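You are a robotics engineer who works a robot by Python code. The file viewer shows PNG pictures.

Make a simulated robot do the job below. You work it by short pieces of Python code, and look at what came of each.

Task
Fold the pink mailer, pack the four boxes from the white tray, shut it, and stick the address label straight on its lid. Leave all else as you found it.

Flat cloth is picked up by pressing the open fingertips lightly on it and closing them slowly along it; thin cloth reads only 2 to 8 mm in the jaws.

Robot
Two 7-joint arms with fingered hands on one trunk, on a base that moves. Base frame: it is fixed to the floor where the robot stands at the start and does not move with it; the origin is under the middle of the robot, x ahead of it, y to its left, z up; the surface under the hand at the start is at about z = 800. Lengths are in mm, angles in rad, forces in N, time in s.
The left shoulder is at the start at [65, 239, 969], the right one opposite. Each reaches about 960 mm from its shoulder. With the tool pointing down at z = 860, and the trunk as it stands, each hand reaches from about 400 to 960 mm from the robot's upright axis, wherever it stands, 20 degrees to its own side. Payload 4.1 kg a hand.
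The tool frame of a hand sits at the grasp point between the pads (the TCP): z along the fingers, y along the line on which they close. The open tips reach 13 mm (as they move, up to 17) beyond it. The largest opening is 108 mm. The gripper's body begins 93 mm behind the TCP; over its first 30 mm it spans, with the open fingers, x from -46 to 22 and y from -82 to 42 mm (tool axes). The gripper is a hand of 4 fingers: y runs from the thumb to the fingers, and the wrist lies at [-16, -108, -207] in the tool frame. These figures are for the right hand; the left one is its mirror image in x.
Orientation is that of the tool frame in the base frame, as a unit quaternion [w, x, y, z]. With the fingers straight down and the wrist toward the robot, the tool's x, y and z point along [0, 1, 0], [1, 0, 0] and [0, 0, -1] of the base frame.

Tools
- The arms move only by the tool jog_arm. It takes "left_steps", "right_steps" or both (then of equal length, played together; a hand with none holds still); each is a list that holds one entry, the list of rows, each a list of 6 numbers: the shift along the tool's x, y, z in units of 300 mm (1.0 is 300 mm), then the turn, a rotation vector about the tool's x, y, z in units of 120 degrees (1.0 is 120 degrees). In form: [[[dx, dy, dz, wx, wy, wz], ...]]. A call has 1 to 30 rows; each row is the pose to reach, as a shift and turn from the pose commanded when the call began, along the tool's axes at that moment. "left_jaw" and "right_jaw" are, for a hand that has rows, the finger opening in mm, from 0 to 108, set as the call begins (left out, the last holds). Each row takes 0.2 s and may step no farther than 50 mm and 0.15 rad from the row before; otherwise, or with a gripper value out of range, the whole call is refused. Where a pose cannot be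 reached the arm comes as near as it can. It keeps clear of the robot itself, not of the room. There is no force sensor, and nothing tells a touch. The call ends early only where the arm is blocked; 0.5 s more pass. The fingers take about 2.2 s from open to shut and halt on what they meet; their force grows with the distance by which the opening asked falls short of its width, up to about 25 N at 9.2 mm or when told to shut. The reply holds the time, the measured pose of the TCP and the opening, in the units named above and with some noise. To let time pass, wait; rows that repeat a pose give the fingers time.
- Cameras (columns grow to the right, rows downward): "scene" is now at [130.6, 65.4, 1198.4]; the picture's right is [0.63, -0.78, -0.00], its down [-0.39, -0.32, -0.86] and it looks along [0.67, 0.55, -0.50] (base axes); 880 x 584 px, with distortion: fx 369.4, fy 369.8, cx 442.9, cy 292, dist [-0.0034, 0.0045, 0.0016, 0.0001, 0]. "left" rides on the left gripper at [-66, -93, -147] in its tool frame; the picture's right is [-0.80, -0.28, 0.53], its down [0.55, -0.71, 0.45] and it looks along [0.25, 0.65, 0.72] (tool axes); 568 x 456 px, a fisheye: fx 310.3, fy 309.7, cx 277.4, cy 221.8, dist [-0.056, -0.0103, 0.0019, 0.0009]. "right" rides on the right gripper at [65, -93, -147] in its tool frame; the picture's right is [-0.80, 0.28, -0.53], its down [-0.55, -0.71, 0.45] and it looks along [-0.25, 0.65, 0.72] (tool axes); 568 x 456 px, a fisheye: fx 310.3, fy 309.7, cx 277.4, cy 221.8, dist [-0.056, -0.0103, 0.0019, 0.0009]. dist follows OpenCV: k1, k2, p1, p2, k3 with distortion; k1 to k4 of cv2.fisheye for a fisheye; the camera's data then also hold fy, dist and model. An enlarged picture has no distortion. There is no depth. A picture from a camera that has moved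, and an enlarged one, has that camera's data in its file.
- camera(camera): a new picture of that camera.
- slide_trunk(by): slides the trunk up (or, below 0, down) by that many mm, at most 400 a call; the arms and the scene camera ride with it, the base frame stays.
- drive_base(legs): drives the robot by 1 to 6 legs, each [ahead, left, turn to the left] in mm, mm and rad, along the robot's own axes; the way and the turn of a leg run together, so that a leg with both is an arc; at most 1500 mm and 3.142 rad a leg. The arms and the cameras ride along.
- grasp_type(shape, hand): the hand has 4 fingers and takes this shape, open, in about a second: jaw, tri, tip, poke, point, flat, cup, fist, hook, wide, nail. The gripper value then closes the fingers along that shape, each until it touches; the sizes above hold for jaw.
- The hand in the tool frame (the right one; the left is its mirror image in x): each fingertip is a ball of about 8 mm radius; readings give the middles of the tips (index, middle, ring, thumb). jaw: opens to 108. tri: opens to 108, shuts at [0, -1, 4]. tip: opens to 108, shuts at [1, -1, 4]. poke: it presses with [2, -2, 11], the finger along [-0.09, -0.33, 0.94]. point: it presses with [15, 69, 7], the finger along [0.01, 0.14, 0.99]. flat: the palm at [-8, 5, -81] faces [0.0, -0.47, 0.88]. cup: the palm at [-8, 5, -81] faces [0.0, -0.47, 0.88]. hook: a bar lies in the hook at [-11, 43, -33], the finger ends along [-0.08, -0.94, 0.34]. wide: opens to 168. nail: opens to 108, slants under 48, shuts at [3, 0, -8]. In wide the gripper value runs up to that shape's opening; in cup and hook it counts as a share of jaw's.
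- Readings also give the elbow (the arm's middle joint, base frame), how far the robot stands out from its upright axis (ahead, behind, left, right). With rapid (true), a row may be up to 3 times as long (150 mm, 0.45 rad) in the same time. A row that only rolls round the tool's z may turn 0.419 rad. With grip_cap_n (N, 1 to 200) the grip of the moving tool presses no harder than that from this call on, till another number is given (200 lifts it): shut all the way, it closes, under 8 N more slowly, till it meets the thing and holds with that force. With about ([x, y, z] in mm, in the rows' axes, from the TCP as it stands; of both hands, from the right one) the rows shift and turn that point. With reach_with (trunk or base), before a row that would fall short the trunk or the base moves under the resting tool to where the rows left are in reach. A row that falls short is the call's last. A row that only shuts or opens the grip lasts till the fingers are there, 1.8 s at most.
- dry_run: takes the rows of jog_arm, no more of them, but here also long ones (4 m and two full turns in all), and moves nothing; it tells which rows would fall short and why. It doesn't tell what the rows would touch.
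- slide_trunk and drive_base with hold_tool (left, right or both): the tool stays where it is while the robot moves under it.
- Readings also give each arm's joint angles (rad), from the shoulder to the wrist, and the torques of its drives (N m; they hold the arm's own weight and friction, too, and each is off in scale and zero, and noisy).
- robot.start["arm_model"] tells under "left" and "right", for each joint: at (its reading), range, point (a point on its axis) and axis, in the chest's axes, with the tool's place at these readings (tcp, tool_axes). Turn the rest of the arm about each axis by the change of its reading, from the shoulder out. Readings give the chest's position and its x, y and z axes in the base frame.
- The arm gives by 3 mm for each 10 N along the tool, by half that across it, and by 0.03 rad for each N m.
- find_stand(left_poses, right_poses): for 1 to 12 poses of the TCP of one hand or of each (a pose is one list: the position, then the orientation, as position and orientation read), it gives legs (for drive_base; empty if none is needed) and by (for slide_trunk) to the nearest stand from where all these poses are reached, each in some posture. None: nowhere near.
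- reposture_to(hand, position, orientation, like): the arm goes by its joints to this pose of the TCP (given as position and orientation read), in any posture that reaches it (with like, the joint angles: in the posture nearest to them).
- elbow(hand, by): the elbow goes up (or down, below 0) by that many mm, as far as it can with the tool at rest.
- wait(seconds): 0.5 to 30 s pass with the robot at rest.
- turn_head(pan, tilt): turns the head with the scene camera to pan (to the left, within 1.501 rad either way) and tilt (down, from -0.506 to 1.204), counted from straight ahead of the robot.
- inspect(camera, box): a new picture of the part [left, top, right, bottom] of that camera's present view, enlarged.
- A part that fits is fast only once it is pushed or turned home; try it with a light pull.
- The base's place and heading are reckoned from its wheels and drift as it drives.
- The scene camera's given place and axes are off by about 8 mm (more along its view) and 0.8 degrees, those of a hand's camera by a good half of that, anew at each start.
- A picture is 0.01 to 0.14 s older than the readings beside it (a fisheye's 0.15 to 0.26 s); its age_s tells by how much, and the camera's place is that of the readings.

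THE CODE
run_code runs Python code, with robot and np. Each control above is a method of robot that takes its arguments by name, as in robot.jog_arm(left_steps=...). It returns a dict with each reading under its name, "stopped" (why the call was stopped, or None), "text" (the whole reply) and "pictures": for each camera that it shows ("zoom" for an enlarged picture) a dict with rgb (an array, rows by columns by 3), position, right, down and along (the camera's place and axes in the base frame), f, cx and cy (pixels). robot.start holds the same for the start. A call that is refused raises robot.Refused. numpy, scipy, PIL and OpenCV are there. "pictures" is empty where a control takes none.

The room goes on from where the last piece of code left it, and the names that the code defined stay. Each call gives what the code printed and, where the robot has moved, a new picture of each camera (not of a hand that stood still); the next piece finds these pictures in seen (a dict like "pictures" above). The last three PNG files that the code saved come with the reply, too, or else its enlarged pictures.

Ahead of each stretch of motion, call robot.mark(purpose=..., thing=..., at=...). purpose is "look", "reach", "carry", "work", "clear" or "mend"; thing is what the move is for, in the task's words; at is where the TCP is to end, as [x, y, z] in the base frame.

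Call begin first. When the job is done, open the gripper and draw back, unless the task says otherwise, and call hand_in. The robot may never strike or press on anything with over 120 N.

Request:
begin()

```text
The code runs in /workdir/runs/start0.
time: 0.0
left_position: [364.7, 527.5, 1063.8]
left_orientation: [0.0, 0.707, 0.707, -0.002]
left_gripper_width: 107.7
left_shape: jaw
left_fingertips: [[-9.1, 61.1, 3.8], [10.1, 61.5, 4.0], [28.0, 62.1, -0.5], [6.5, -60.2, 1.4]]
left_joint angles: [-0.251, 1.583, 1.241, 2.114, 1.81, -1.84, 0.541]
left_joint torques: [5.63, 20.39, 10.33, -2.58, -1.0, 0.8, 0.3]
left_elbow: [56.6, 621.5, 1002.6]
right_position: [536.7, 54.5, 1033.2]
right_orientation: [0.0, 0.707, 0.707, -0.001]
right_gripper_width: 107.8
right_shape: jaw
right_fingertips: [[9.2, 61.0, 4.1], [-10.1, 61.2, 3.7], [-27.0, 62.4, -0.3], [-7.1, -61.2, 1.9]]
right_joint angles: [1.988, 0.675, -1.121, 1.614, -1.705, 1.709, -1.789]
right_joint torques: [16.8, 9.49, 9.95, -4.5, -0.17, -0.2, 0.05]
right_elbow: [419.3, -290.8, 1182.6]
trunk travel left (down, up): [-475.0, 465.0]
robot x, y, heading: [0.6, -1.7, -0.001]
stands out: [618.0, 289.0, 696.0, 355.0]
chest position: [3.4, 2.8, 967.4]
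chest axes: [[1.0, 0.0, -0.0028], [0.0, 1.0, -0.0021], [0.0028, 0.0021, 1.0]]
head pan, tilt: [0.684, 0.522]
at 0 s; pictures: scene, right, left
```

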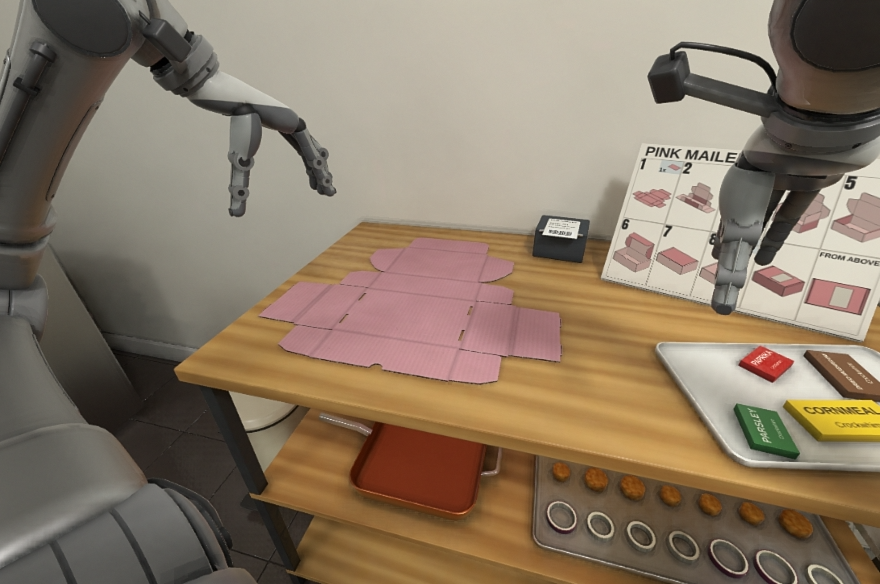

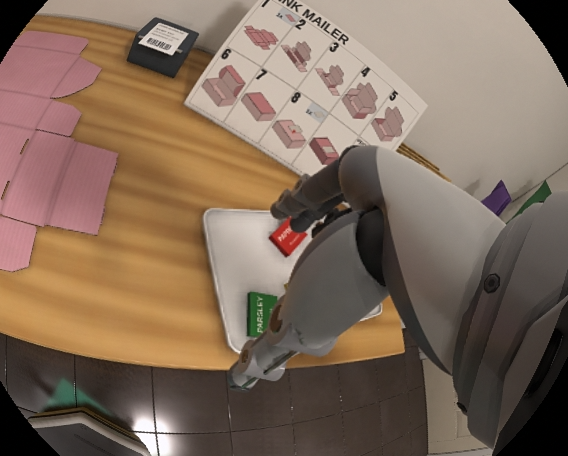

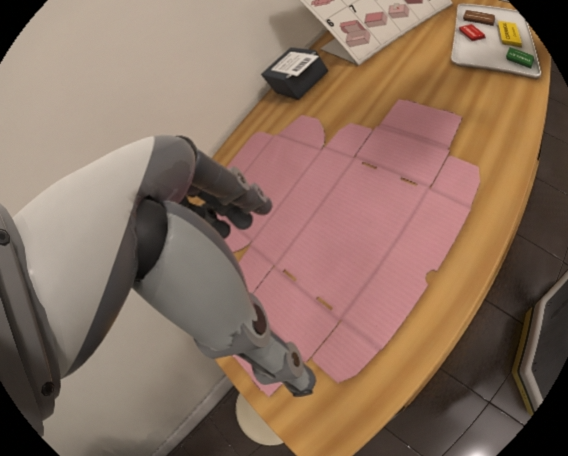

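```python
import numpy as np, cv2, json
from PIL import Image
print(robot.start.keys())
for k,v in robot.start['pictures'].items():
    print(k,{a:(b if a!='rgb' else b.shape) for a,b in v.items()})
print(robot.start['arm_model'])
r=robot.inspect(camera='right',box=[180,0,440,195])
Image.fromarray(r['pictures']['zoom']['rgb']).save('card_r.png')
print({a:(b if a!='rgb' else b.shape) for a,b in r['pictures']['zoom'].items()})
r2=robot.inspect(camera='scene',box=[590,130,880,345])
Image.fromarray(r2['pictures']['zoom']['rgb']).save('card_s.png')
r3=robot.inspect(camera='scene',box=[250,200,600,410])
Image.fromarray(r3['pictures']['zoom']['rgb']).save('blank_s.png')
```

```text
dict_keys(['stopped', 'text', 'time', 'left_position', 'left_orientation', 'left_gripper_width', 'left_shape', 'left_fingertips', 'left_joint angles', 'left_joint torques', 'left_elbow', 'right_position', 'right_orientation', 'right_gripper_width', 'right_shape', 'right_fingertips', 'right_joint angles', 'right_joint torques', 'right_elbow', 'trunk travel left (down, up)', 'robot x, y, heading', 'stands out', 'chest position', 'chest axes', 'head pan, tilt', 'pictures', 'arm_model'])
scene {'position': array([ 130.6,   65.4, 1198.4]), 'right': array([ 6.316e-01, -7.753e-01, -1.000e-04]), 'down': array([-0.3893, -0.317 , -0.8648]), 'along': array([ 0.6704,  0.5463, -0.5021]), 'f': 369.4, 'cx': 442.9, 'cy': 292.0, 'fy': 369.8, 'dist': array([-0.0034,  0.0045,  0.0016,  0.0001,  0.    ]), 'model': 'radial', 'age_s': 0.055, 'rgb': (584, 880, 3)}
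right {'position': array([ 442.5,  119.8, 1180.2]), 'right': array([ 0.2831, -0.797 ,  0.5335]), 'down': array([-0.7058, -0.5497, -0.4468]), 'along': array([ 0.6494, -0.25  , -0.7182]), 'f': 310.3, 'cx': 277.4, 'cy': 221.8, 'fy': 309.7, 'dist': array([-0.056 , -0.0103,  0.0019,  0.0009]), 'model': 'fisheye', 'age_s': 0.239, 'rgb': (456, 568, 3)}
left {'position': array([ 272.7,  461. , 1210.9]), 'right': array([-0.2833, -0.7982, -0.5317]), 'down': array([-0.707 ,  0.5484, -0.4466]), 'along': array([ 0.648 ,  0.2494, -0.7196]), 'f': 310.3, 'cx': 277.4, 'cy': 221.8, 'fy': 309.7, 'dist': array([-0.056 , -0.0103,  0.0019,  0.0009]), 'model': 'fisheye', 'age_s': 0.224, 'rgb': (456, 568, 3)}
{'left': {'at': [-0.25133, 1.58336, 1.24041, 2.11307, 1.81008, -1.83993, 0.54105], 'range': [[-1.15192, 2.96706], [-0.40143, 2.56563], [-2.56563, 2.56563], [0.03491, 2.51327], [-2.86234, 2.86234], [-2.00713, 2.00713], [-3.00197, 3.00197]], 'point': [[67.2, 163.6, 0.8], [61.8, 237.0, 1.6], [53.7, 351.5, 4.3], [51.8, 619.4, 37.0], [111.1, 594.0, 126.4], [249.3, 537.8, 306.4], [282.6, 537.9, 262.6]], 'axis': [[0.0008, -0.9547, -0.2975], [0.9693, 0.074, -0.2346], [0.0706, -0.9972, -0.023], [0.8404, 0.0718, -0.5372], [-0.4966, 0.4988, -0.7103], [-0.4099, -0.8562, -0.3146], [-0.6055, -0.0026, 0.7958]], 'slides': [False, False, False, False, False, False, False], 'tcp': [358.5, 522.3, 99.9], 'tool_axes': [[0.0, 1.0, 0.0032], [1.0, 0.0, 0.0046], [0.0046, 0.0032, -1.0]]}, 'right': {'at': [1.98776, 0.67527, -1.12015, 1.61495, -1.70588, 1.70868, -1.78844], 'range': [[-1.15192, 2.96706], [-0.40143, 2.56563], [-2.56563, 2.56563], [0.03491, 2.51327], [-2.86234, 2.86234], [-2.00713, 2.00713], [-3.00197, 3.00197]], 'point': [[67.3, -167.7, 0.1], [87.1, -232.3, 29.2], [184.6, -259.9, 83.3], [416.2, -293.9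, 217.6], [452.3, -198.1, 258.3], [421.1, 33.1, 274.1], [454.4, 33.2, 230.4]], 'axis': [[-0.0008, -0.956, 0.2935], [0.4075, -0.2683, -0.8729], [0.8494, -0.2397, 0.4702], [-0.5129, -0.1648, 0.8425], [0.0868, 0.9664, 0.2419], [-0.7772, 0.2176, -0.5905], [0.6054, 0.0026, -0.7959]], 'slides': [False, False, False, False, False, False, False], 'tcp': [530.3, 49.9, 67.7], 'tool_axes': [[-0.0003, 1.0, 0.0031], [1.0, 0.0003, 0.0046], [0.0046, 0.0031, -1.0]]}}
{'position': array([ 442.5,  119.8, 1180.2]), 'right': array([ 0.2831, -0.797 ,  0.5335]), 'down': array([-0.7058, -0.5497, -0.4468]), 'along': array([ 0.6494, -0.25  , -0.7182]), 'f': 460.3, 'cx': 196.0, 'cy': 557.9, 'age_s': 0.239, 'rgb': (568, 568, 3)}
at 0 s; pictures: card_r.png, card_s.png, blank_s.png
```

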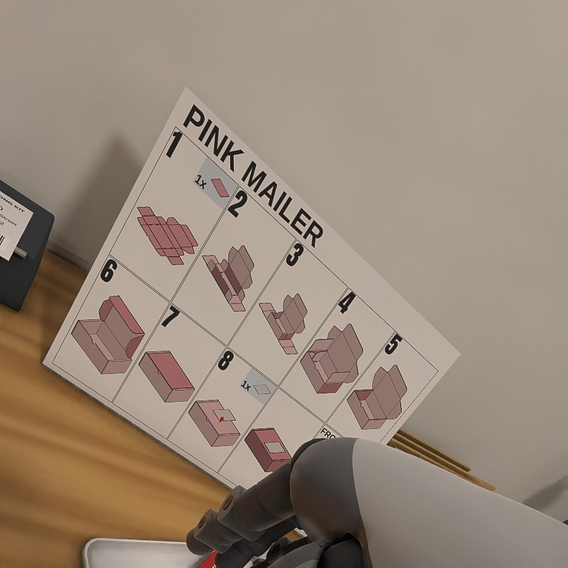

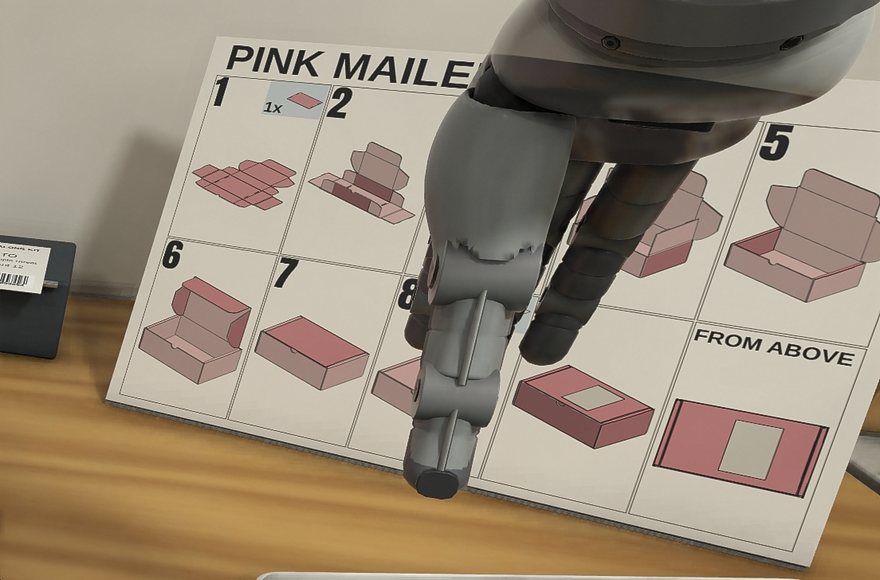

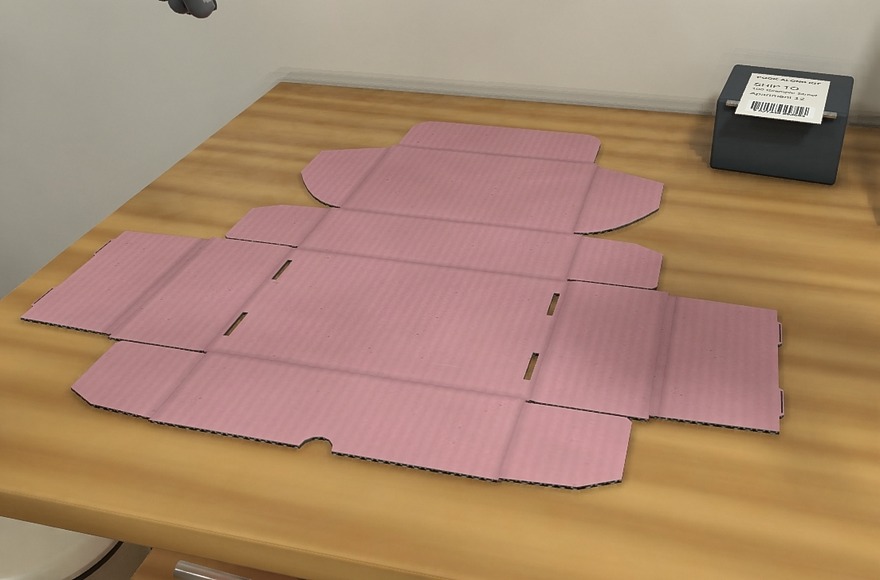

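```python
def zoom(cam,box,name=None):
    r=robot.inspect(camera=cam,box=box)
    p=r['pictures']['zoom']
    if name: Image.fromarray(p['rgb']).save(name)
    return p
ims=[]
for b in ([240,15,320,85],[305,50,385,125],[355,80,425,150]):
    ims.append(zoom('right',b)['rgb'])
print([i.shape for i in ims])
H=max(i.shape[0] for i in ims)
def hcat(ims):
    H=max(i.shape[0] for i in ims)
    return np.hstack([np.pad(i,((0,H-i.shape[0]),(0,0),(0,0))) for i in ims])
Image.fromarray(hcat(ims)).save('c1.png')
ims=[]
for b in ([195,55,275,125],[260,95,345,175]):
    ims.append(zoom('right',b)['rgb'])
Image.fromarray(hcat(ims)).save('c2.png')
ims=[zoom('scene',[620,150,730,290])['rgb'],zoom('scene',[790,170,880,330])['rgb']]
Image.fromarray(hcat(ims)).save('c3.png')
```

```text
[(568, 568, 3), (568, 568, 3), (568, 568, 3)]
at 0 s; pictures: c1.png, c2.png, c3.png
```

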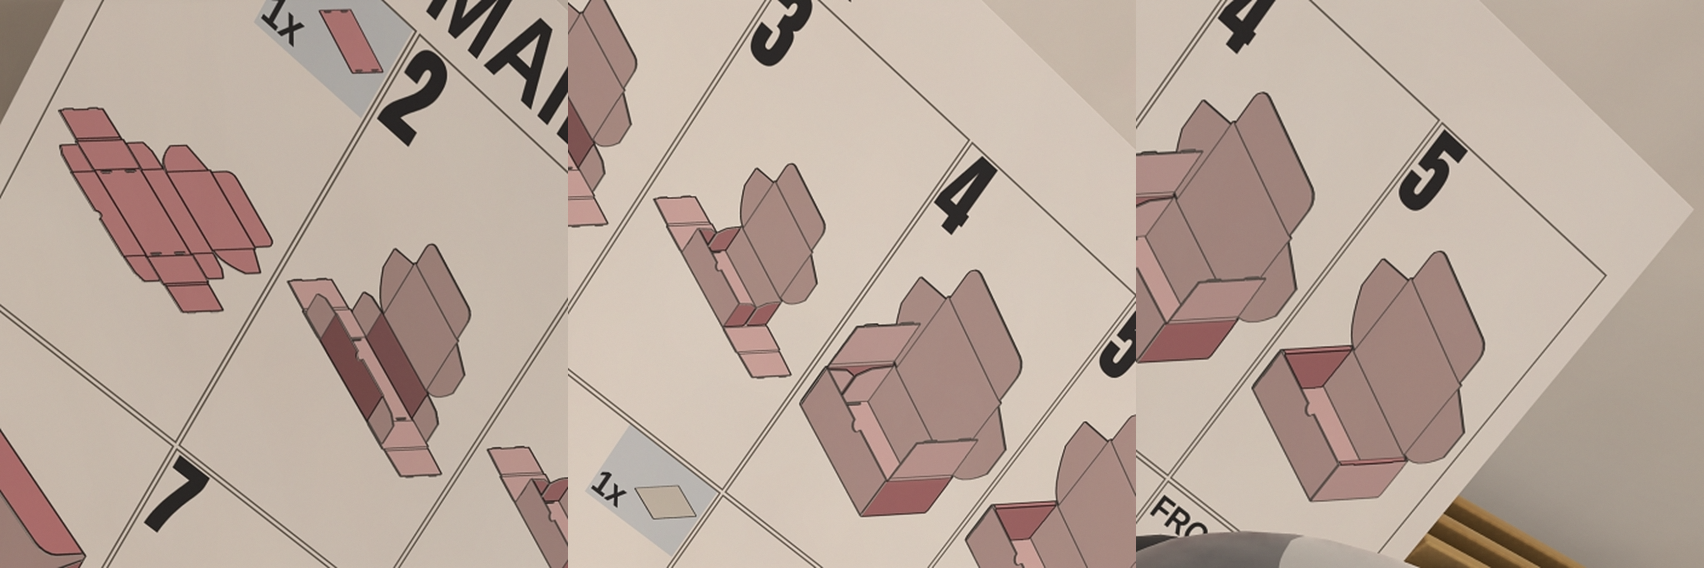

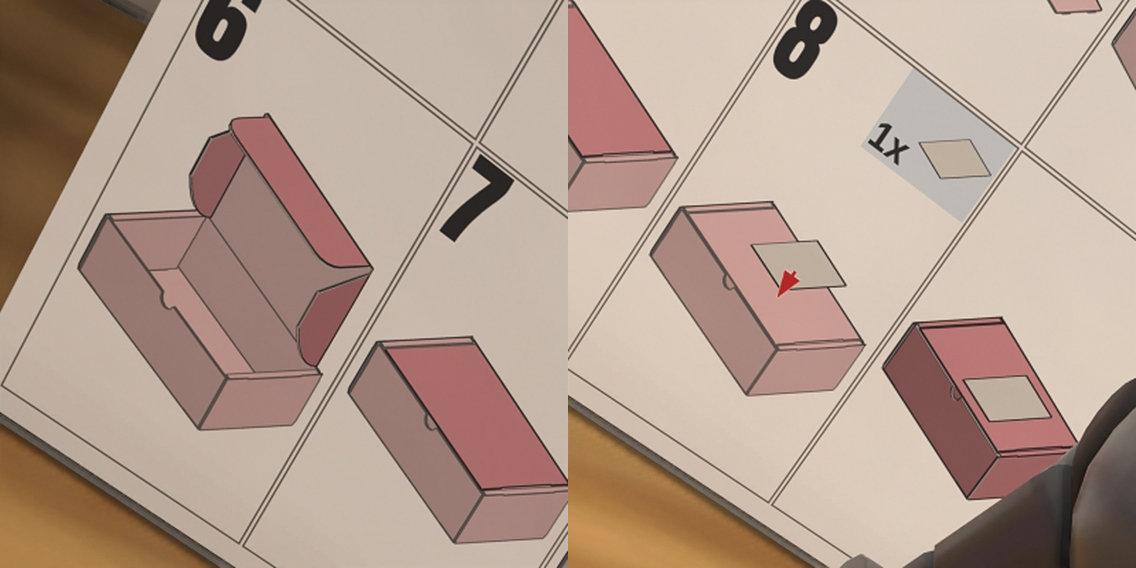

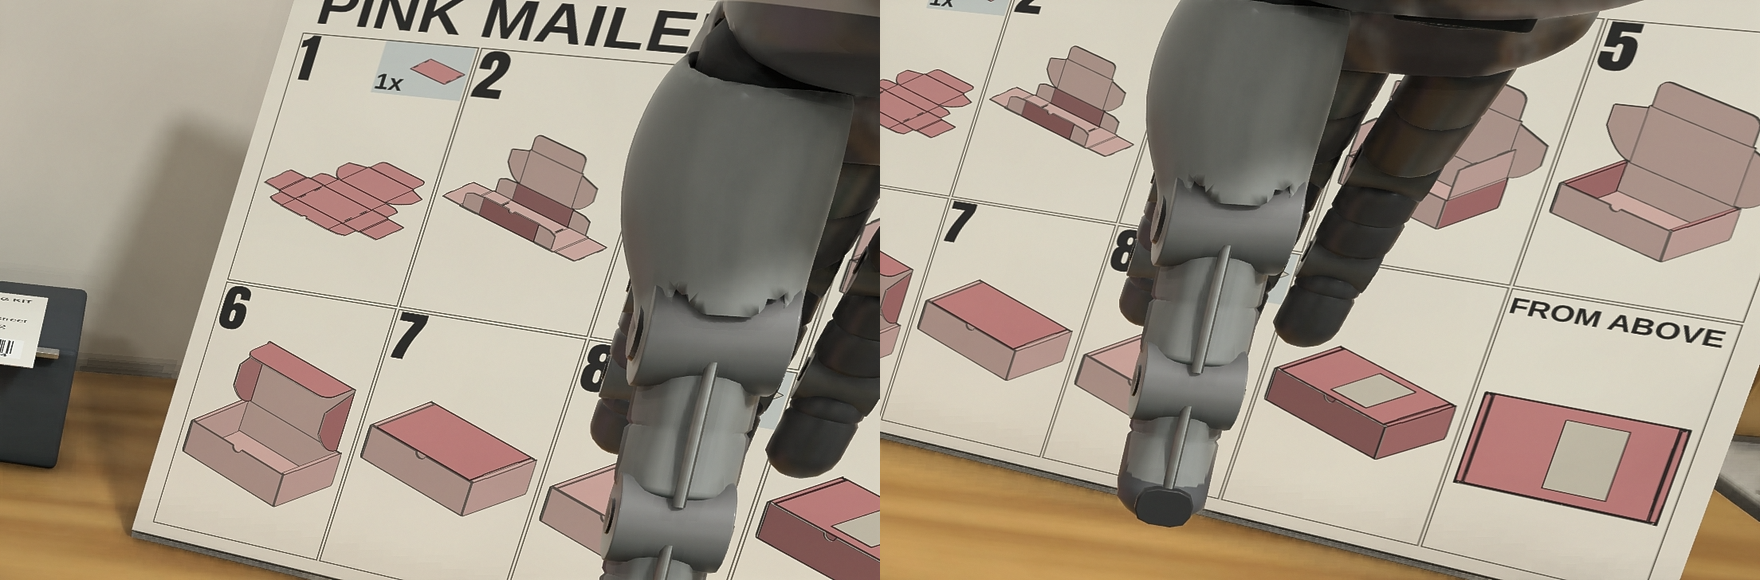

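```python
from scipy.spatial.transform import Rotation as Rot
from scipy.optimize import least_squares
def proj(p,P):
    P=np.atleast_2d(np.asarray(P,float))
    d=P-p['position']
    x=d@p['right']; y=d@p['down']; z=d@p['along']
    fy=p.get('fy',p['f']); m=p.get('model')
    if m=='fisheye':
        k=p['dist']; r=np.hypot(x,y)+1e-12; th=np.arctan2(r,z)
        td=th*(1+k[0]*th**2+k[1]*th**4+k[2]*th**6+k[3]*th**8)
        a=x/r*td; b=y/r*td
    else:
        z=np.where(z<1e-3,1e-3,z)
        a=x/z; b=y/z
        if m=='radial':
            k1,k2,p1,p2,k3=p['dist']; r2=a*a+b*b
            s=1+k1*r2+k2*r2**2+k3*r2**3
            a,b=a*s+2*p1*a*b+p2*(r2+2*a*a), b*s+p1*(r2+2*b*b)+2*p2*a*b
    return np.stack([p['cx']+p['f']*a,p['cy']+fy*b],-1)
def ray(p,uv):
    u,v=uv; fy=p.get('fy',p['f']); m=p.get('model')
    a=(u-p['cx'])/p['f']; b=(v-p['cy'])/fy
    if m=='fisheye':
        k=p['dist']; td=np.hypot(a,b)+1e-12; th=td
        for _ in range(30): th=td/(1+k[0]*th**2+k[1]*th**4+k[2]*th**6+k[3]*th**8)
        d=np.array([a/td*np.sin(th),b/td*np.sin(th),np.cos(th)])
    else:
        if m=='radial':
            a,b=cv2.undistortPoints(np.array([[[a,b]]],float),np.eye(3),np.array(p['dist'],float))[0,0]
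        d=np.array([a,b,1.])
    w=d[0]*p['right']+d[1]*p['down']+d[2]*p['along']
    return w/np.linalg.norm(w)
def onz(p,uv,z):
    d=ray(p,uv); return p['position']+d*(z-p['position'][2])/d[2]
def tri(obs):
    A=np.zeros((3,3));b=np.zeros(3)
    for p,uv in obs:
        d=ray(p,uv); M=np.eye(3)-np.outer(d,d); A+=M; b+=M@p['position']
    X=np.linalg.solve(A,b)
    return X,[float(np.linalg.norm(np.cross(X-p['position'],ray(p,uv)))) for p,uv in obs]
def topdown(p,z,xr,yr,s=1.0,grid=50):
    xs=np.arange(xr[1],xr[0],-1/s); ys=np.arange(yr[1],yr[0],-1/s)
    X,Y=np.meshgrid(xs,ys,indexing='ij')
    uv=proj(p,np.stack([X.ravel(),Y.ravel(),np.full(X.size,z)],-1)).reshape(X.shape+(2,)).astype(np.float32)
    im=cv2.remap(p['rgb'],uv[...,0],uv[...,1],cv2.INTER_CUBIC).copy()
    if grid:
        for x in range(int(np.ceil(xr[0]/grid))*grid,int(xr[1]),grid):
            r=int((xr[1]-x)*s); cv2.line(im,(0,r),(12,r),(0,0,255),1); cv2.putText(im,str(x),(14,r+4),0,0.4,(0,0,255),1)
            for y in range(int(np.ceil(yr[0]/grid))*grid,int(yr[1]),grid):
                c=int((yr[1]-y)*s); cv2.circle(im,(c,r),1,(0,0,255),-1)
        for y in range(int(np.ceil(yr[0]/grid))*grid,int(yr[1]),grid):
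            c=int((yr[1]-y)*s); cv2.putText(im,str(y),(c-12,12),0,0.4,(0,0,255),1)
    return im
def save(im,n): Image.fromarray(im).save(n)
S0=robot.start['pictures']
save(topdown(S0['scene'],800,(250,1050),(-350,950),1.1),'t1.png')
save(topdown(S0['left'],800,(250,1050),(-350,950),1.1),'t2.png')
save(topdown(S0['right'],800,(250,1050),(-350,950),1.1),'t3.png')
```

```text
at 0 s; pictures: t1.png, t2.png, t3.png
```

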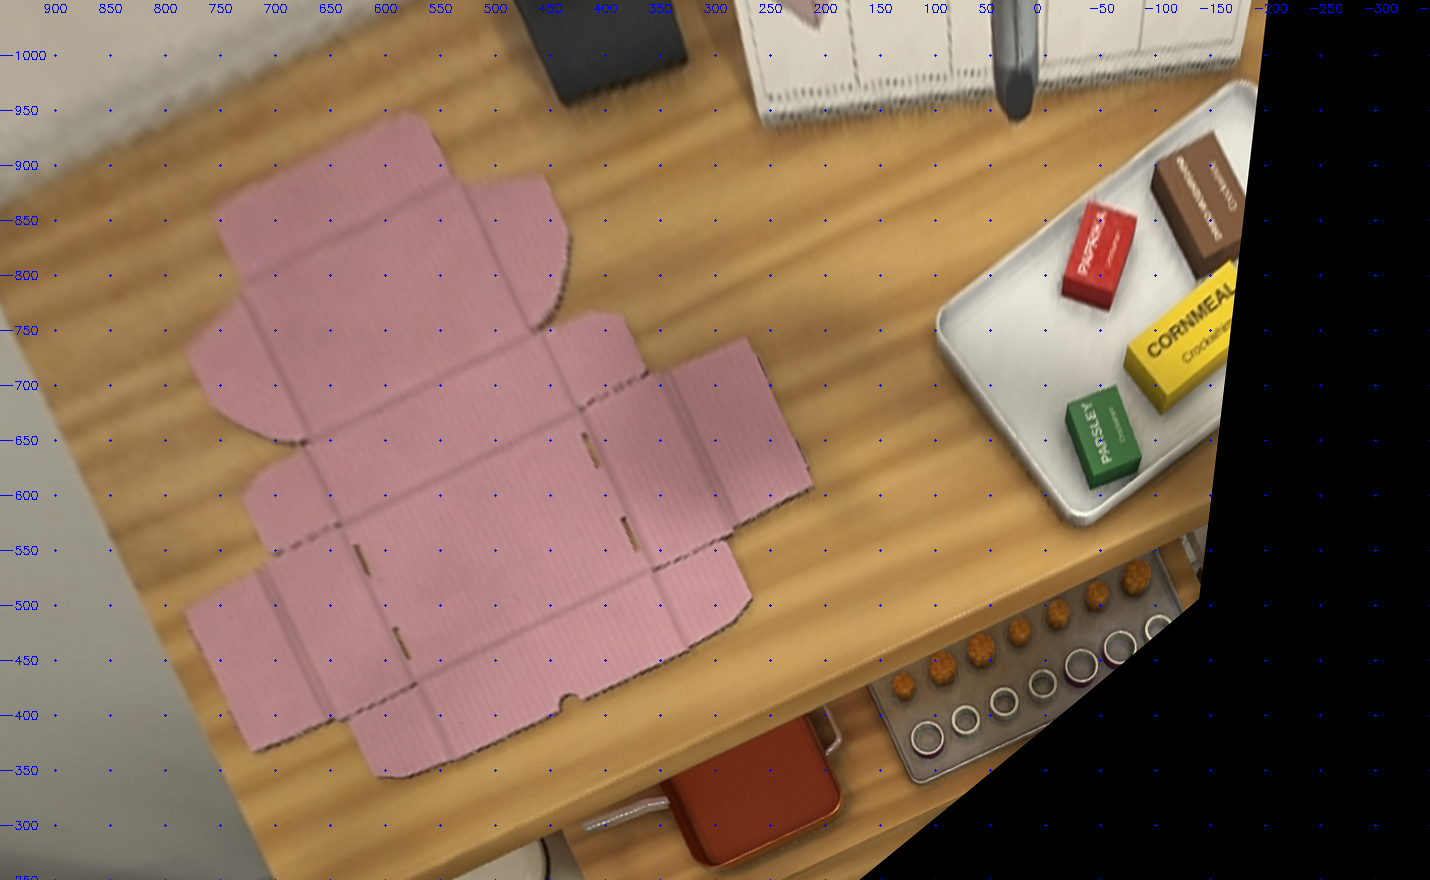

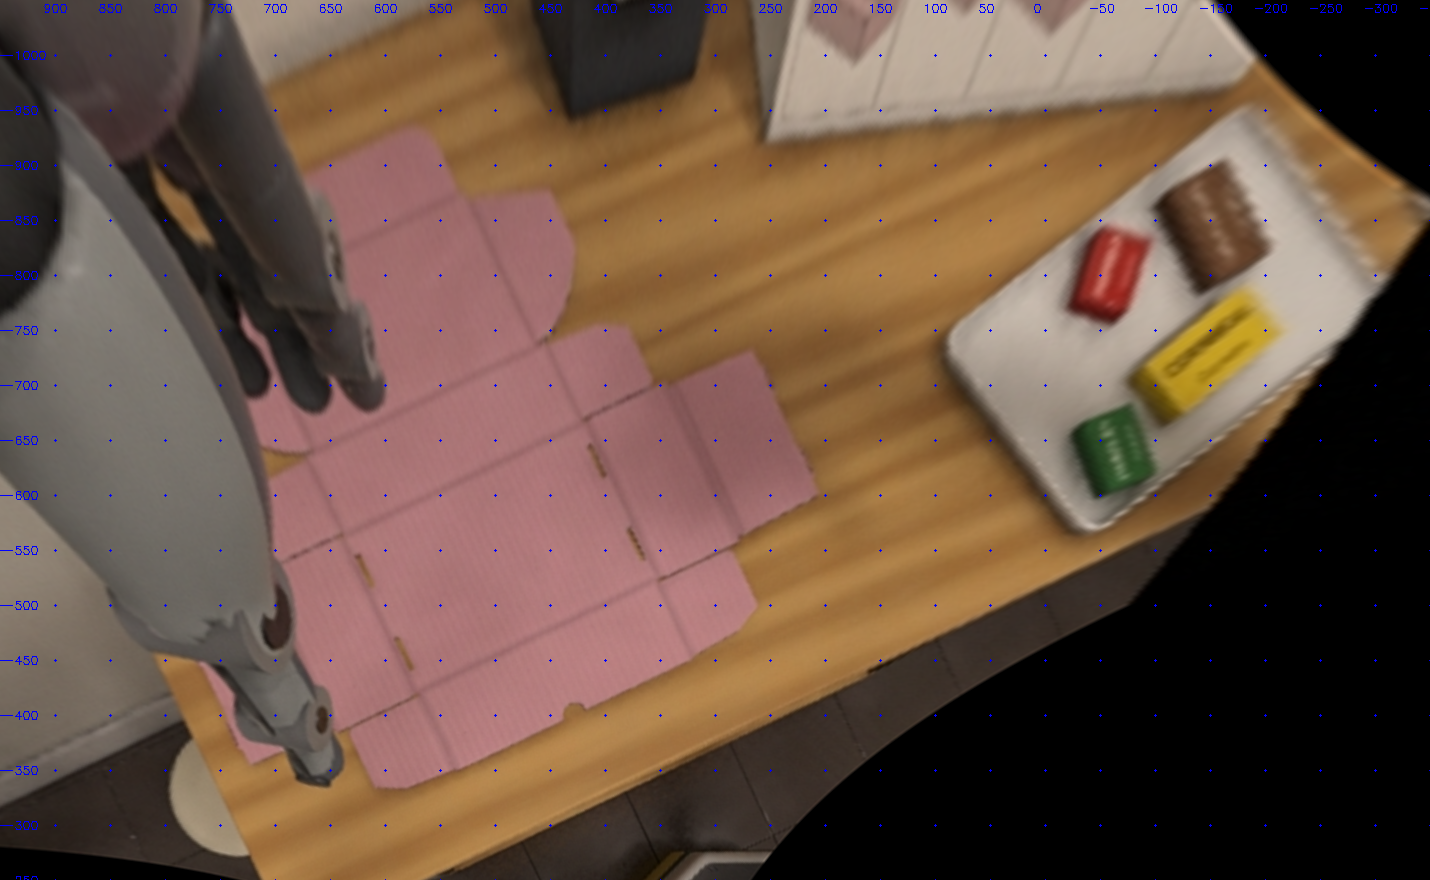

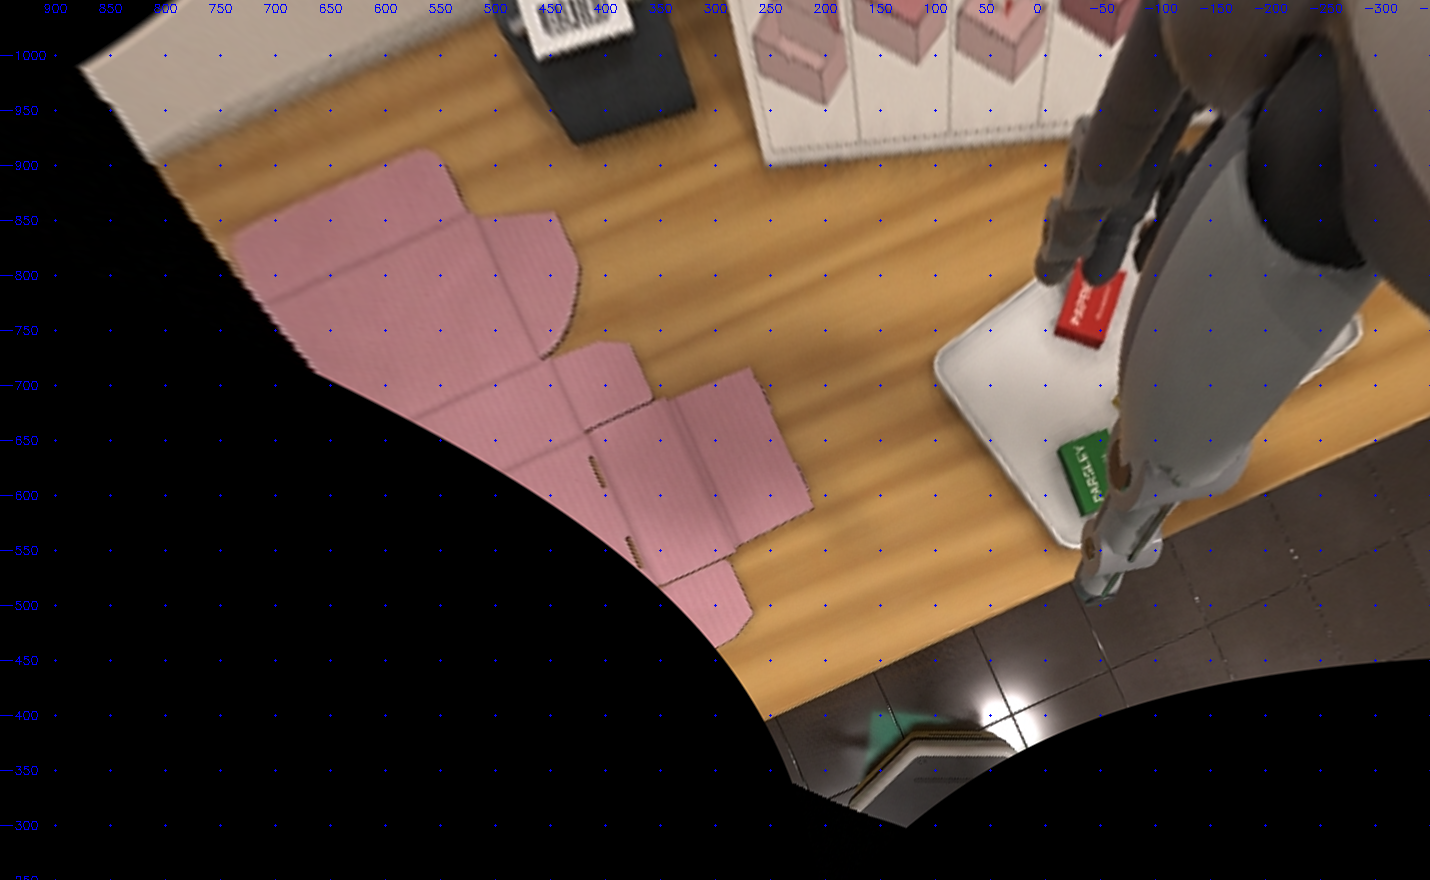

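```python
Z={}
Z['s1']=zoom('scene',[440,290,586,387],'z1.png')
Z['s2']=zoom('scene',[252,272,398,369],'z2.png')
Z['s3']=zoom('scene',[365,225,525,325],'z3.png')
for k in Z: print(k,Z[k]['f'],Z[k]['cx'],Z[k]['cy'],Z[k]['rgb'].shape)
```

```text
s1 2211.6 20.1 12.4 (580, 880, 3)
s2 2209.7 1145.8 120.5 (580, 880, 3)
s3 2029.8 428.3 383.5 (580, 880, 3)
at 0 s; pictures: z1.png, z2.png, z3.png
```

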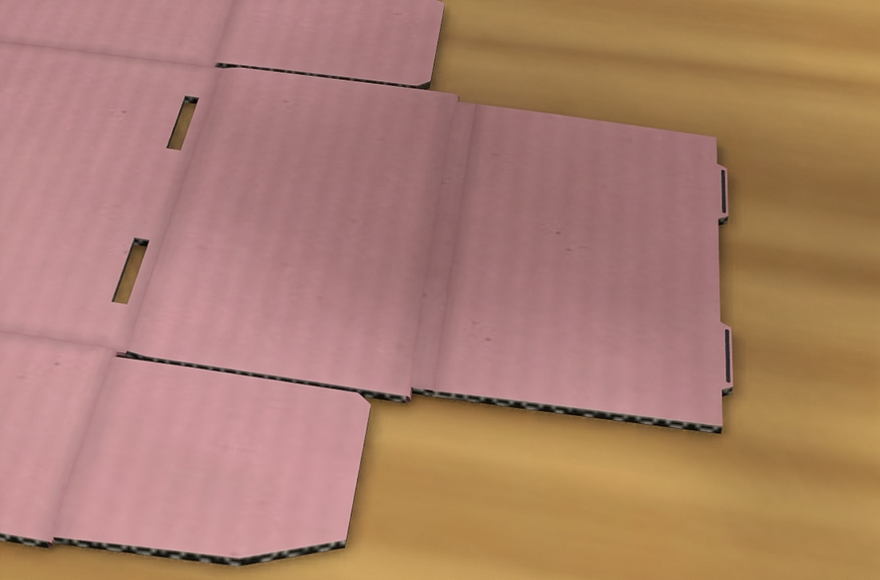

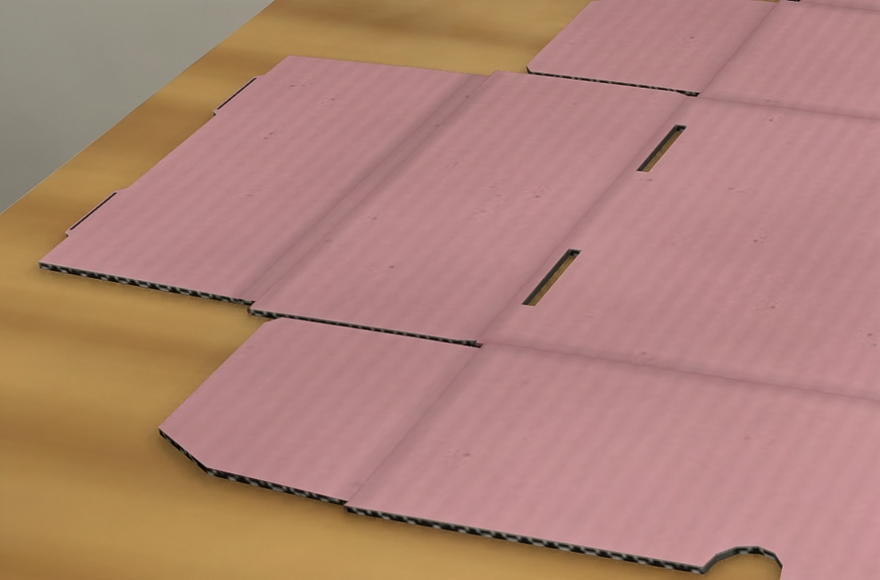

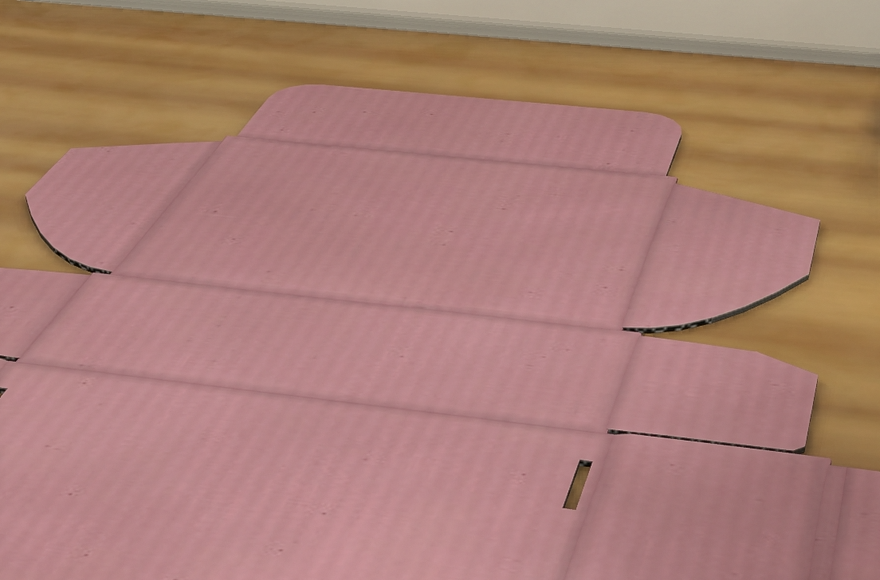

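```python
Z['l1']=zoom('left',[345,85,495,215],'z1.png')
Z['l2']=zoom('left',[235,240,405,400],'z2.png')
Z['r1']=zoom('right',[0,110,135,275],'z3.png')
for k in ['l1','l2','r1']: print(k,Z[k]['f'],Z[k]['cx'],Z[k]['cy'],Z[k]['rgb'].shape)
```

```text
l1 727.8 -161.8 521.6 (568, 568, 3)
l2 834.2 132.9 -45.3 (568, 568, 3)
r1 537.4 838.4 379.6 (568, 568, 3)
at 0 s; pictures: z1.png, z2.png, z3.png
```

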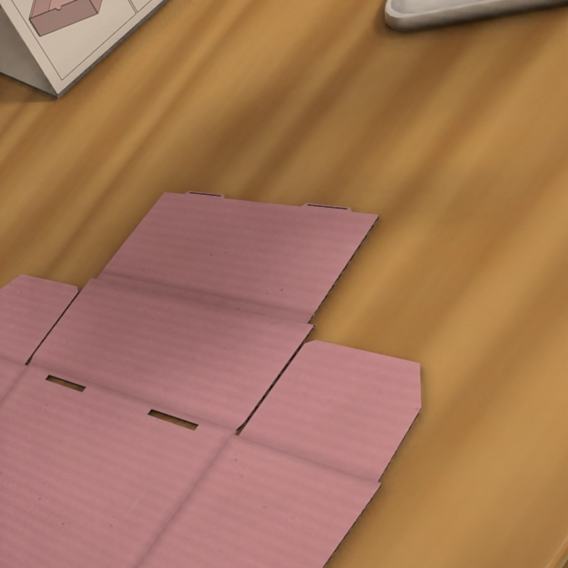

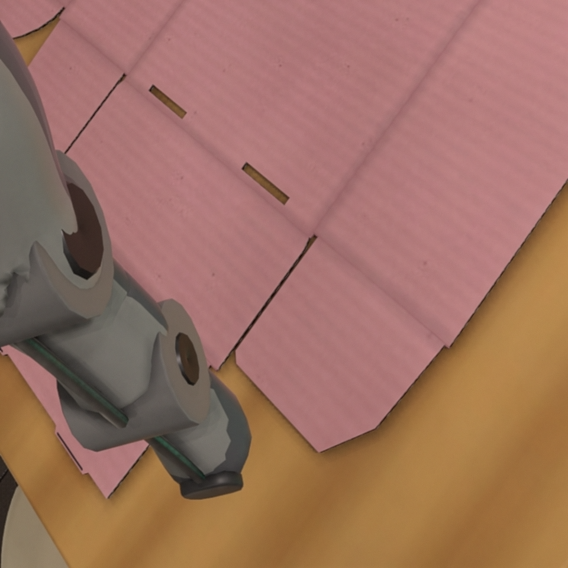

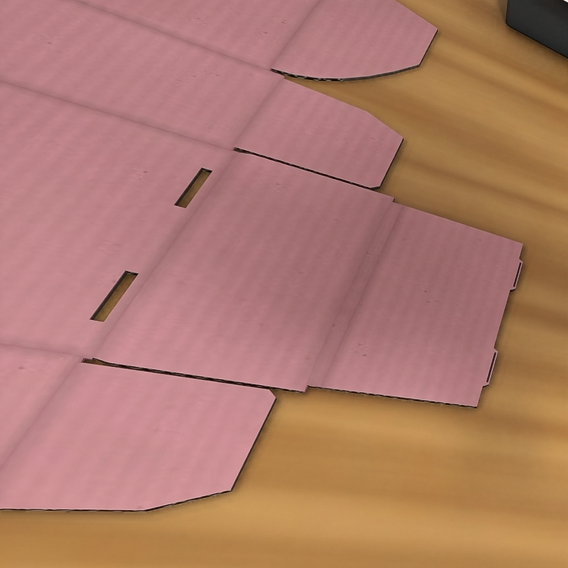

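```python
obs={
'A':[('s1',(716,137)),('l1',(165,192.5)),('r1',(522.5,243.5))],
'B':[('s1',(722,427)),('l1',(378,214)),('r1',(477.5,405.5))],
'C':[('s1',(346,541)),('l1',(420.5,363)),('r1',(232,490))],
'D':[('s1',(241,559)),('l1',(421,406)),('r1',(146,509))],
'E':[('s1',(183,123)),('l1',(65.5,383)),('r1',(193,188))],
'F':[('s1',(130.5,271)),('l1',(172.5,419.5)),('r1',(114,296))],
'G':[('s1',(458.5,95)),('l1',(91,278.5)),('r1',(393,196))],
'H':[('s1',(409,396)),('l1',(313,325)),('r1',(305,390))],
'I':[('s2',(661,148.5)),('l2',(167.5,101))],
'J':[('s2',(551,277.5)),('l2',(265.5,183.5))],
'K':[('s2',(159,429)),('l2',(319,451))],
'L':[('s2',(208,468)),('l2',(376,428))],
'M':[('s2',(39,262)),('l2',(108,497))],
'N':[('s2',(345,506)),('l2',(451,346))],
'O':[('s3',(819.5,219.5)),('r1',(437.5,31))],
'P':[('s3',(808,274)),('r1',(419,64.5))],
}
for k,o in obs.items():
    X,e=tri([(Z[c],uv) for c,uv in o]); print(k,X.round(1),np.round(e,1))
def corr(p,c):
    # c: 3 shift (cam axes), 3 rot (cam axes)
    A=np.stack([p['right'],p['down'],p['along']],1)
    q=dict(p); q['position']=p['position']+A@c[:3]
    B=A@Rot.from_rotvec(c[3:6]).as_matrix()
    q['right'],q['down'],q['along']=B.T
    return q
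names=list(obs)
X0=np.array([tri([(Z[c],uv) for c,uv in obs[k]])[0] for k in names])
def res(v):
    C={'s':v[0:6],'l':v[6:12],'r':v[12:18]}; z=v[18]; XY=v[19:].reshape(-1,2)
    out=[]
    for k,xy in zip(names,XY):
        for c,uv in obs[k]:
            out+=list((proj(corr(Z[c],C[c[0]]),[xy[0],xy[1],z])[0]-uv)/1.0)
    for k,s in (('s',1),('l',.55),('r',.55)):
        out+=list(C[k][:3]/(s*np.array([4,4,7])))+list(C[k][3:]/(s*0.008))
    return np.array(out)
sol=least_squares(res,np.r_[np.zeros(18),805,X0[:,:2].ravel()],x_scale='jac')
v=sol.x; print(v[:18].reshape(3,6).round(4),v[18],np.sqrt(np.mean(sol.fun[:-18]**2)))
cov=np.linalg.inv(sol.jac.T@sol.jac); print('sd z',np.sqrt(cov[18,18]), np.sqrt(np.diag(cov))[19:23])
CAL={'scene':v[0:6],'left':v[6:12],'right':v[12:18]}; ZT=v[18]
PT=dict(zip(names,v[19:].reshape(-1,2))); print({k:p.round(1) for k,p in PT.items()})
```

```text
A [718.4 267.1 808.9] [6.8 4.2 7. ]
B [591.4 208.1 809.6] [4.9 3.7 5. ]
C [494.5 262.2 808.4] [4.1 3.  3.4]
D [473.5 279.2 808.1] [3.9 2.8 2.9]
E [623.  404.7 806.8] [5.8 3.7 5.6]
F [549.8 370.6 807. ] [5.  3.3 4.4]
G [692.5 344.3 807.1] [6.4 3.8 6.1]
H [551.9 278.7 807.9] [4.8 3.3 4.2]
I [533.5 616.5 800.9] [4.2 4.2]
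J [457.7 580.1 802.3] [4.6 4.6]
K [338.1 606.3 802.6] [5. 5.]
L [336.8 577.6 803.8] [5.1 5.1]
M [359.  717.4 802.5] [5.9 5.9]
N [351.7 532.1 804.5] [4.4 4.4]
O [815.3 414.1 837.7] [2.8 2.8]
P [778.3 398.4 833.1] [1.9 1.9]
[[-7.2900e-02 -8.8320e-01 -8.7800e-02 -8.4000e-03 -1.0900e-02  8.7000e-03]
 [ 1.2645e+00  1.2950e+00  4.2437e+00  1.7000e-03  5.2000e-03  3.8000e-03]
 [ 1.2707e+00 -1.0259e+00 -3.7368e+00  6.8000e-03  8.0000e-04 -1.1000e-03]] 805.3328963438425 0.46909831320642564
sd z 4.280290797701846 [4.54339022 2.0535695  3.48174271 1.9705013 ]
{'A': array([717.5, 269.8]), 'B': array([590.2, 210.5]), 'C': array([492.4, 265. ]), 'D': array([471.2, 282. ]), 'E': array([619.9, 407.1]), 'F': array([547. , 373.2]), 'G': array([689.4, 346.4]), 'H': array([549.7, 281.3]), 'I': array([523.8, 612.1]), 'J': array([450.9, 578.1]), 'K': array([333.5, 604.8]), 'L': array([332.6, 577.3]), 'M': array([354.2, 714.4]), 'N': array([347.4, 532.7]), 'O': array([856.2, 446.9]), 'P': array([809. , 425.2])}
at 0 s; pictures: none, as the robot has not moved
```

```python
def res2(v): return np.r_[res(v),(v[18]-803)/2.0]
sol=least_squares(res2,v,x_scale='jac'); v=sol.x
CAL={'scene':v[0:6],'left':v[6:12],'right':v[12:18]}; ZT=v[18]; PT=dict(zip(names,v[19:].reshape(-1,2)))
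print(ZT)
O=(PT['E']+PT['F']+PT['I']+PT['J'])/4
vv=(PT['I']+PT['J']-PT['E']-PT['F']); vv/=np.linalg.norm(vv); TH=np.arctan2(-vv[0],vv[1]); print(O,np.degrees(TH))
uu=np.array([np.cos(TH),np.sin(TH)])
def toM(P): d=np.asarray(P)[:2]-O; return np.array([d@uu,d@vv])
def cz(k): return corr(Z[k],CAL[{'s':'scene','l':'left','r':'right'}[k[0]]])
for k in PT: print(k,toM(PT[k]).round(1))
pts={'s1':{'backear_hinge':(216,64),'backear_out':(431,82),'backear_out2':(443,1),'frontear_hinge':(117,352),'frontear_out':(370,404),'frontwall_corner':(51,541),'base_corner_f':(127,352),'strip_a':(440,200),'strip_b':(462,200),'innerwall_f':(413,389),'tab1a':(728,169),'tab1b':(729,217),'tab2a':(732,326),'tab2b':(733,387),
 'slot1a':(186,97),'slot1b':(198,98),'slot1c':(181,150),'slot1d':(167,148),'creaseside':(172,200),'creasefront':(30,336),'creaseback':(100,54)},
's3':{'lidcrease_r':(624,328),'lidcrease_l':(111,272),'backwall_tr':(641,334),'backwall_tl':(92,275),'lid_fr':(677,178),'lid_fl':(222,137),'tuck_r':(667,176),'tuck_l':(240,135),'tuck_end':(480,98),'wing_r1':(819.5,219.5),'wing_r2':(808,274),'wing_l1':(72,149),'wing_l2':(26,196),'backear_ch1':(758,352),'backear_ch2':(817,375),'wing_mid':(710,317),'wingcrease':(651,250),'earcrease':(624,385),'tuckcrease':(450,156),'lidcrease':(370,301),'backcrease':(320,397)},
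's2':{'notchL':(703,568),'notchtop':(752,547),'notchR':(782,565)}}
for c in pts:
    for n,uv in pts[c].items(): print(n,toM(onz(cz(c),uv,ZT)).round(1))
Z['s4']=zoom('scene',[520,200,610,275],'z1.png')
Z['r2']=zoom('right',[120,5,210,85],'z2.png')
Z['l3']=zoom('left',[255,35,335,110],'z3.png')
```

```text
803.4172775421166
[536.38778413 493.3857749 ] 25.115172920212096
A [  70.5 -280.1]
B [ -70.3 -279.7]
C [-136.  -188.5]
D [-148.1 -164.1]
E [  40.3 -113.7]
F [ -40.3 -113.4]
G [  77.7 -198.4]
H [ -77.1 -198.1]
I [ 40.4 113.5]
J [-40.4 113.6]
K [-135.6  187.9]
L [-148.2  163.3]
M [-70.2 278.7]
N [-153.7  116.5]
O [ 272.  -178.2]
P [ 219.9 -177.9]
backear_hinge [  78.2 -117.9]
backear_out [  83.2 -189.2]
backear_out2 [ 137.6 -188.3]
frontear_hinge [ -77.4 -117.4]
frontear_out [ -82.9 -188.2]
frontwall_corner [-153.2 -116.9]
base_corner_f [ -76.8 -120.1]
strip_a [  16.3 -198.1]
strip_b [  17.8 -204.6]
innerwall_f [ -74.1 -198.8]
tab1a [  53.5 -283.4]
tab1b [  27.4 -283.3]
tab2a [ -26.1 -283.1]
tab2b [ -53.1 -282.8]
slot1a [  55.7 -111.9]
slot1b [  56.  -115.8]
slot1c [  24.9 -116. ]
slot1d [  25.  -111.5]
creaseside [  -2.5 -118.4]
creasefront [-76.2 -92.1]
creaseback [ 75.6 -78.5]
lidcrease_r [ 156.2 -110.6]
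lidcrease_l [155.7 108.7]
backwall_tr [ 152.9 -118. ]
backwall_tl [151.3 115.5]
lid_fr [ 301.8 -110.6]
lid_fl [300.1 109.7]
tuck_r [ 302.9 -105.8]
tuck_l [304.3 102. ]
tuck_end [374.3  -0.8]
wing_r1 [ 272.6 -177.9]
wing_r2 [ 219.4 -177.7]
wing_l1 [270.9 175.2]
wing_l2 [217.4 175.1]
backear_ch1 [ 148.9 -164.8]
backear_ch2 [ 136.2 -188.7]
wing_mid [ 173.  -142.8]
wingcrease [ 226.8 -110.4]
earcrease [ 112.1 -118.1]
tuckcrease [302.6  -3. ]
lidcrease [155.4  -5.3]
backcrease [77.3 -7.7]
notchL [-153.6   11.1]
notchtop [-143.     1.7]
notchR [-147.6   -8.7]
at 0 s; pictures: z1.png, z2.png, z3.png
```

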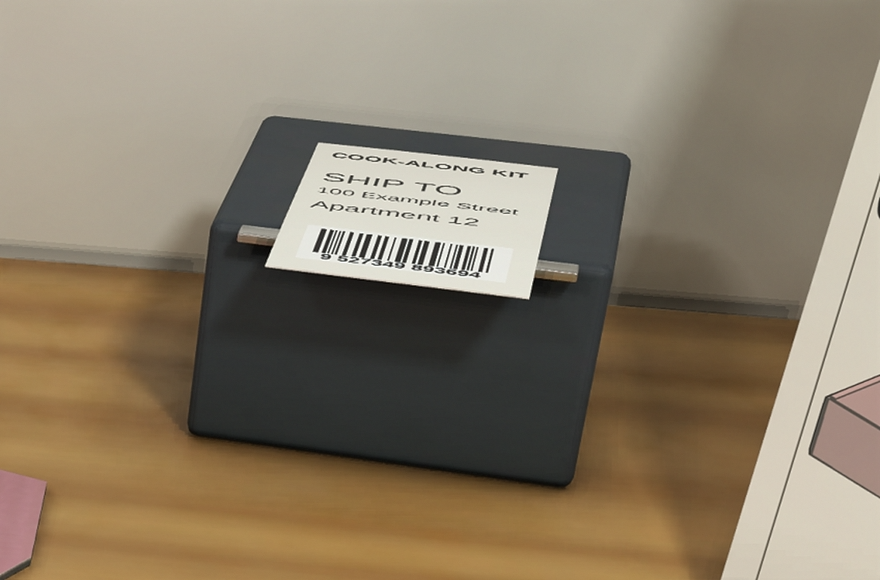

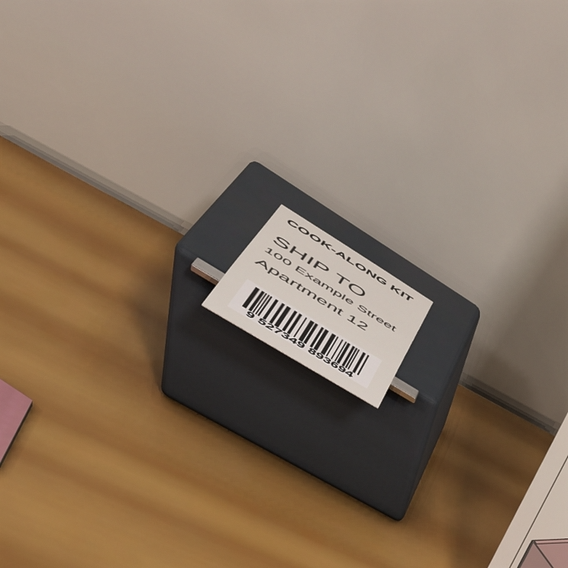

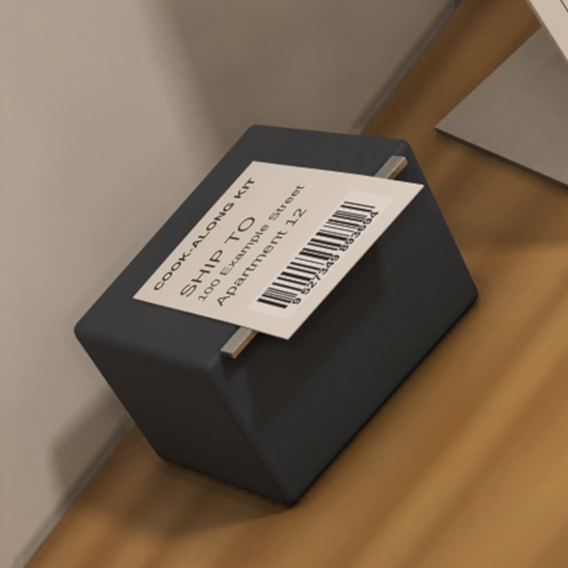

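```python
def T3(o):
    X,e=tri([(cz(c),uv) for c,uv in o]); return np.r_[toM(X),X[2]].round(1),X.round(1),np.round(e,1)
print('lab NL',T3([('s4',(265,267)),('r2',(202,305)),('l3',(289,338.5))]))
print('lab NR',T3([('s4',(530,298.5)),('r2',(378,407.5)),('l3',(424,185))]))
print('lab FR',T3([('s4',(557.5,168)),('r2',(432.5,302)),('l3',(253,161.5))]))
print('lab FL',T3([('s4',(318,142.5)),('r2',(282,205)),('l3',(133.5,297))]))
print('bar L',T3([('s4',(238,236)),('r2',(191,266)),('l3',(231,355))]))
print('bar R',T3([('s4',(578,273)),('r2',(416,398)),('l3',(406,160))]))
print('pr botL',T3([('s4',(189,432)),('r2',(163,393)),('l3',(292,503))]))
print('pr botR',T3([('s4',(570,486)),('r2',(401,519)),('l3',(478,300))]))
print('pr topBL',T3([('s4',(268,117)),('r2',(252,162)),('l3',(75,332))]))
sc=corr(S0['scene'],CAL['scene'])
for n,uv in {'tab FL':(175,369),'tab BL':(361,222),'tab F2':(879,515),'tab F3':(530,441),'wall':(610,243),'cardL':(601,278),'cardR':(868,340)}.items():
    print(n,toM(onz(sc,uv,800)).round(0))
Z['s5']=zoom('scene',[720,335,880,470],'z1.png')
Z['l4']=zoom('left',[445,0,550,85],'z2.png')
Z['r3']=zoom('right',[200,200,330,360],'z3.png')
```

```text
lab NL (array([ 285.6, -236.3,  875.3]), array([895.3, 400.6, 875.3]), array([0.8, 0.5, 0.3]))
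lab NR (array([ 276.2, -311.3,  875.5]), array([918.6, 328.7, 875.5]), array([0.5, 0.2, 0.3]))
lab FR (array([ 390.1, -325.9,  876.2]), array([1027.9,  363.9,  876.2]), array([0.8, 0.5, 0.4]))
lab FL (array([ 399.6, -251. ,  876.3]), array([1004.7,  435.7,  876.3]), array([1.2, 0.7, 0.5]))
bar L (array([ 312.7, -227.5,  874.2]), array([916. , 420.1, 874.2]), array([0.7, 0.2, 0.4]))
bar R (array([ 299.6, -326.3,  874.8]), array([946.1, 325.1, 874.8]), array([0.6, 0.7, 0.6]))
pr botL (array([ 321.9, -220.4,  803.1]), array([921.4, 430.4, 803.1]), array([1.1, 0.4, 0.8]))
pr botR (array([ 311. , -336.9,  800.6]), array([960.9, 320.3, 800.6]), array([0.1, 1. , 1.1]))
pr topBL (array([ 428.1, -233.7,  873.8]), array([1023.2,  463.4,  873.8]), array([0.4, 0.6, 0.3]))
tab FL [-226.  313.]
tab BL [462. 315.]
tab F2 [-231. -593.]
tab F3 [-229. -241.]
wall [ 455. -418.]
cardL [ 242. -373.]
cardR [ 113. -785.]
at 0 s; pictures: z1.png, z2.png, z3.png
```

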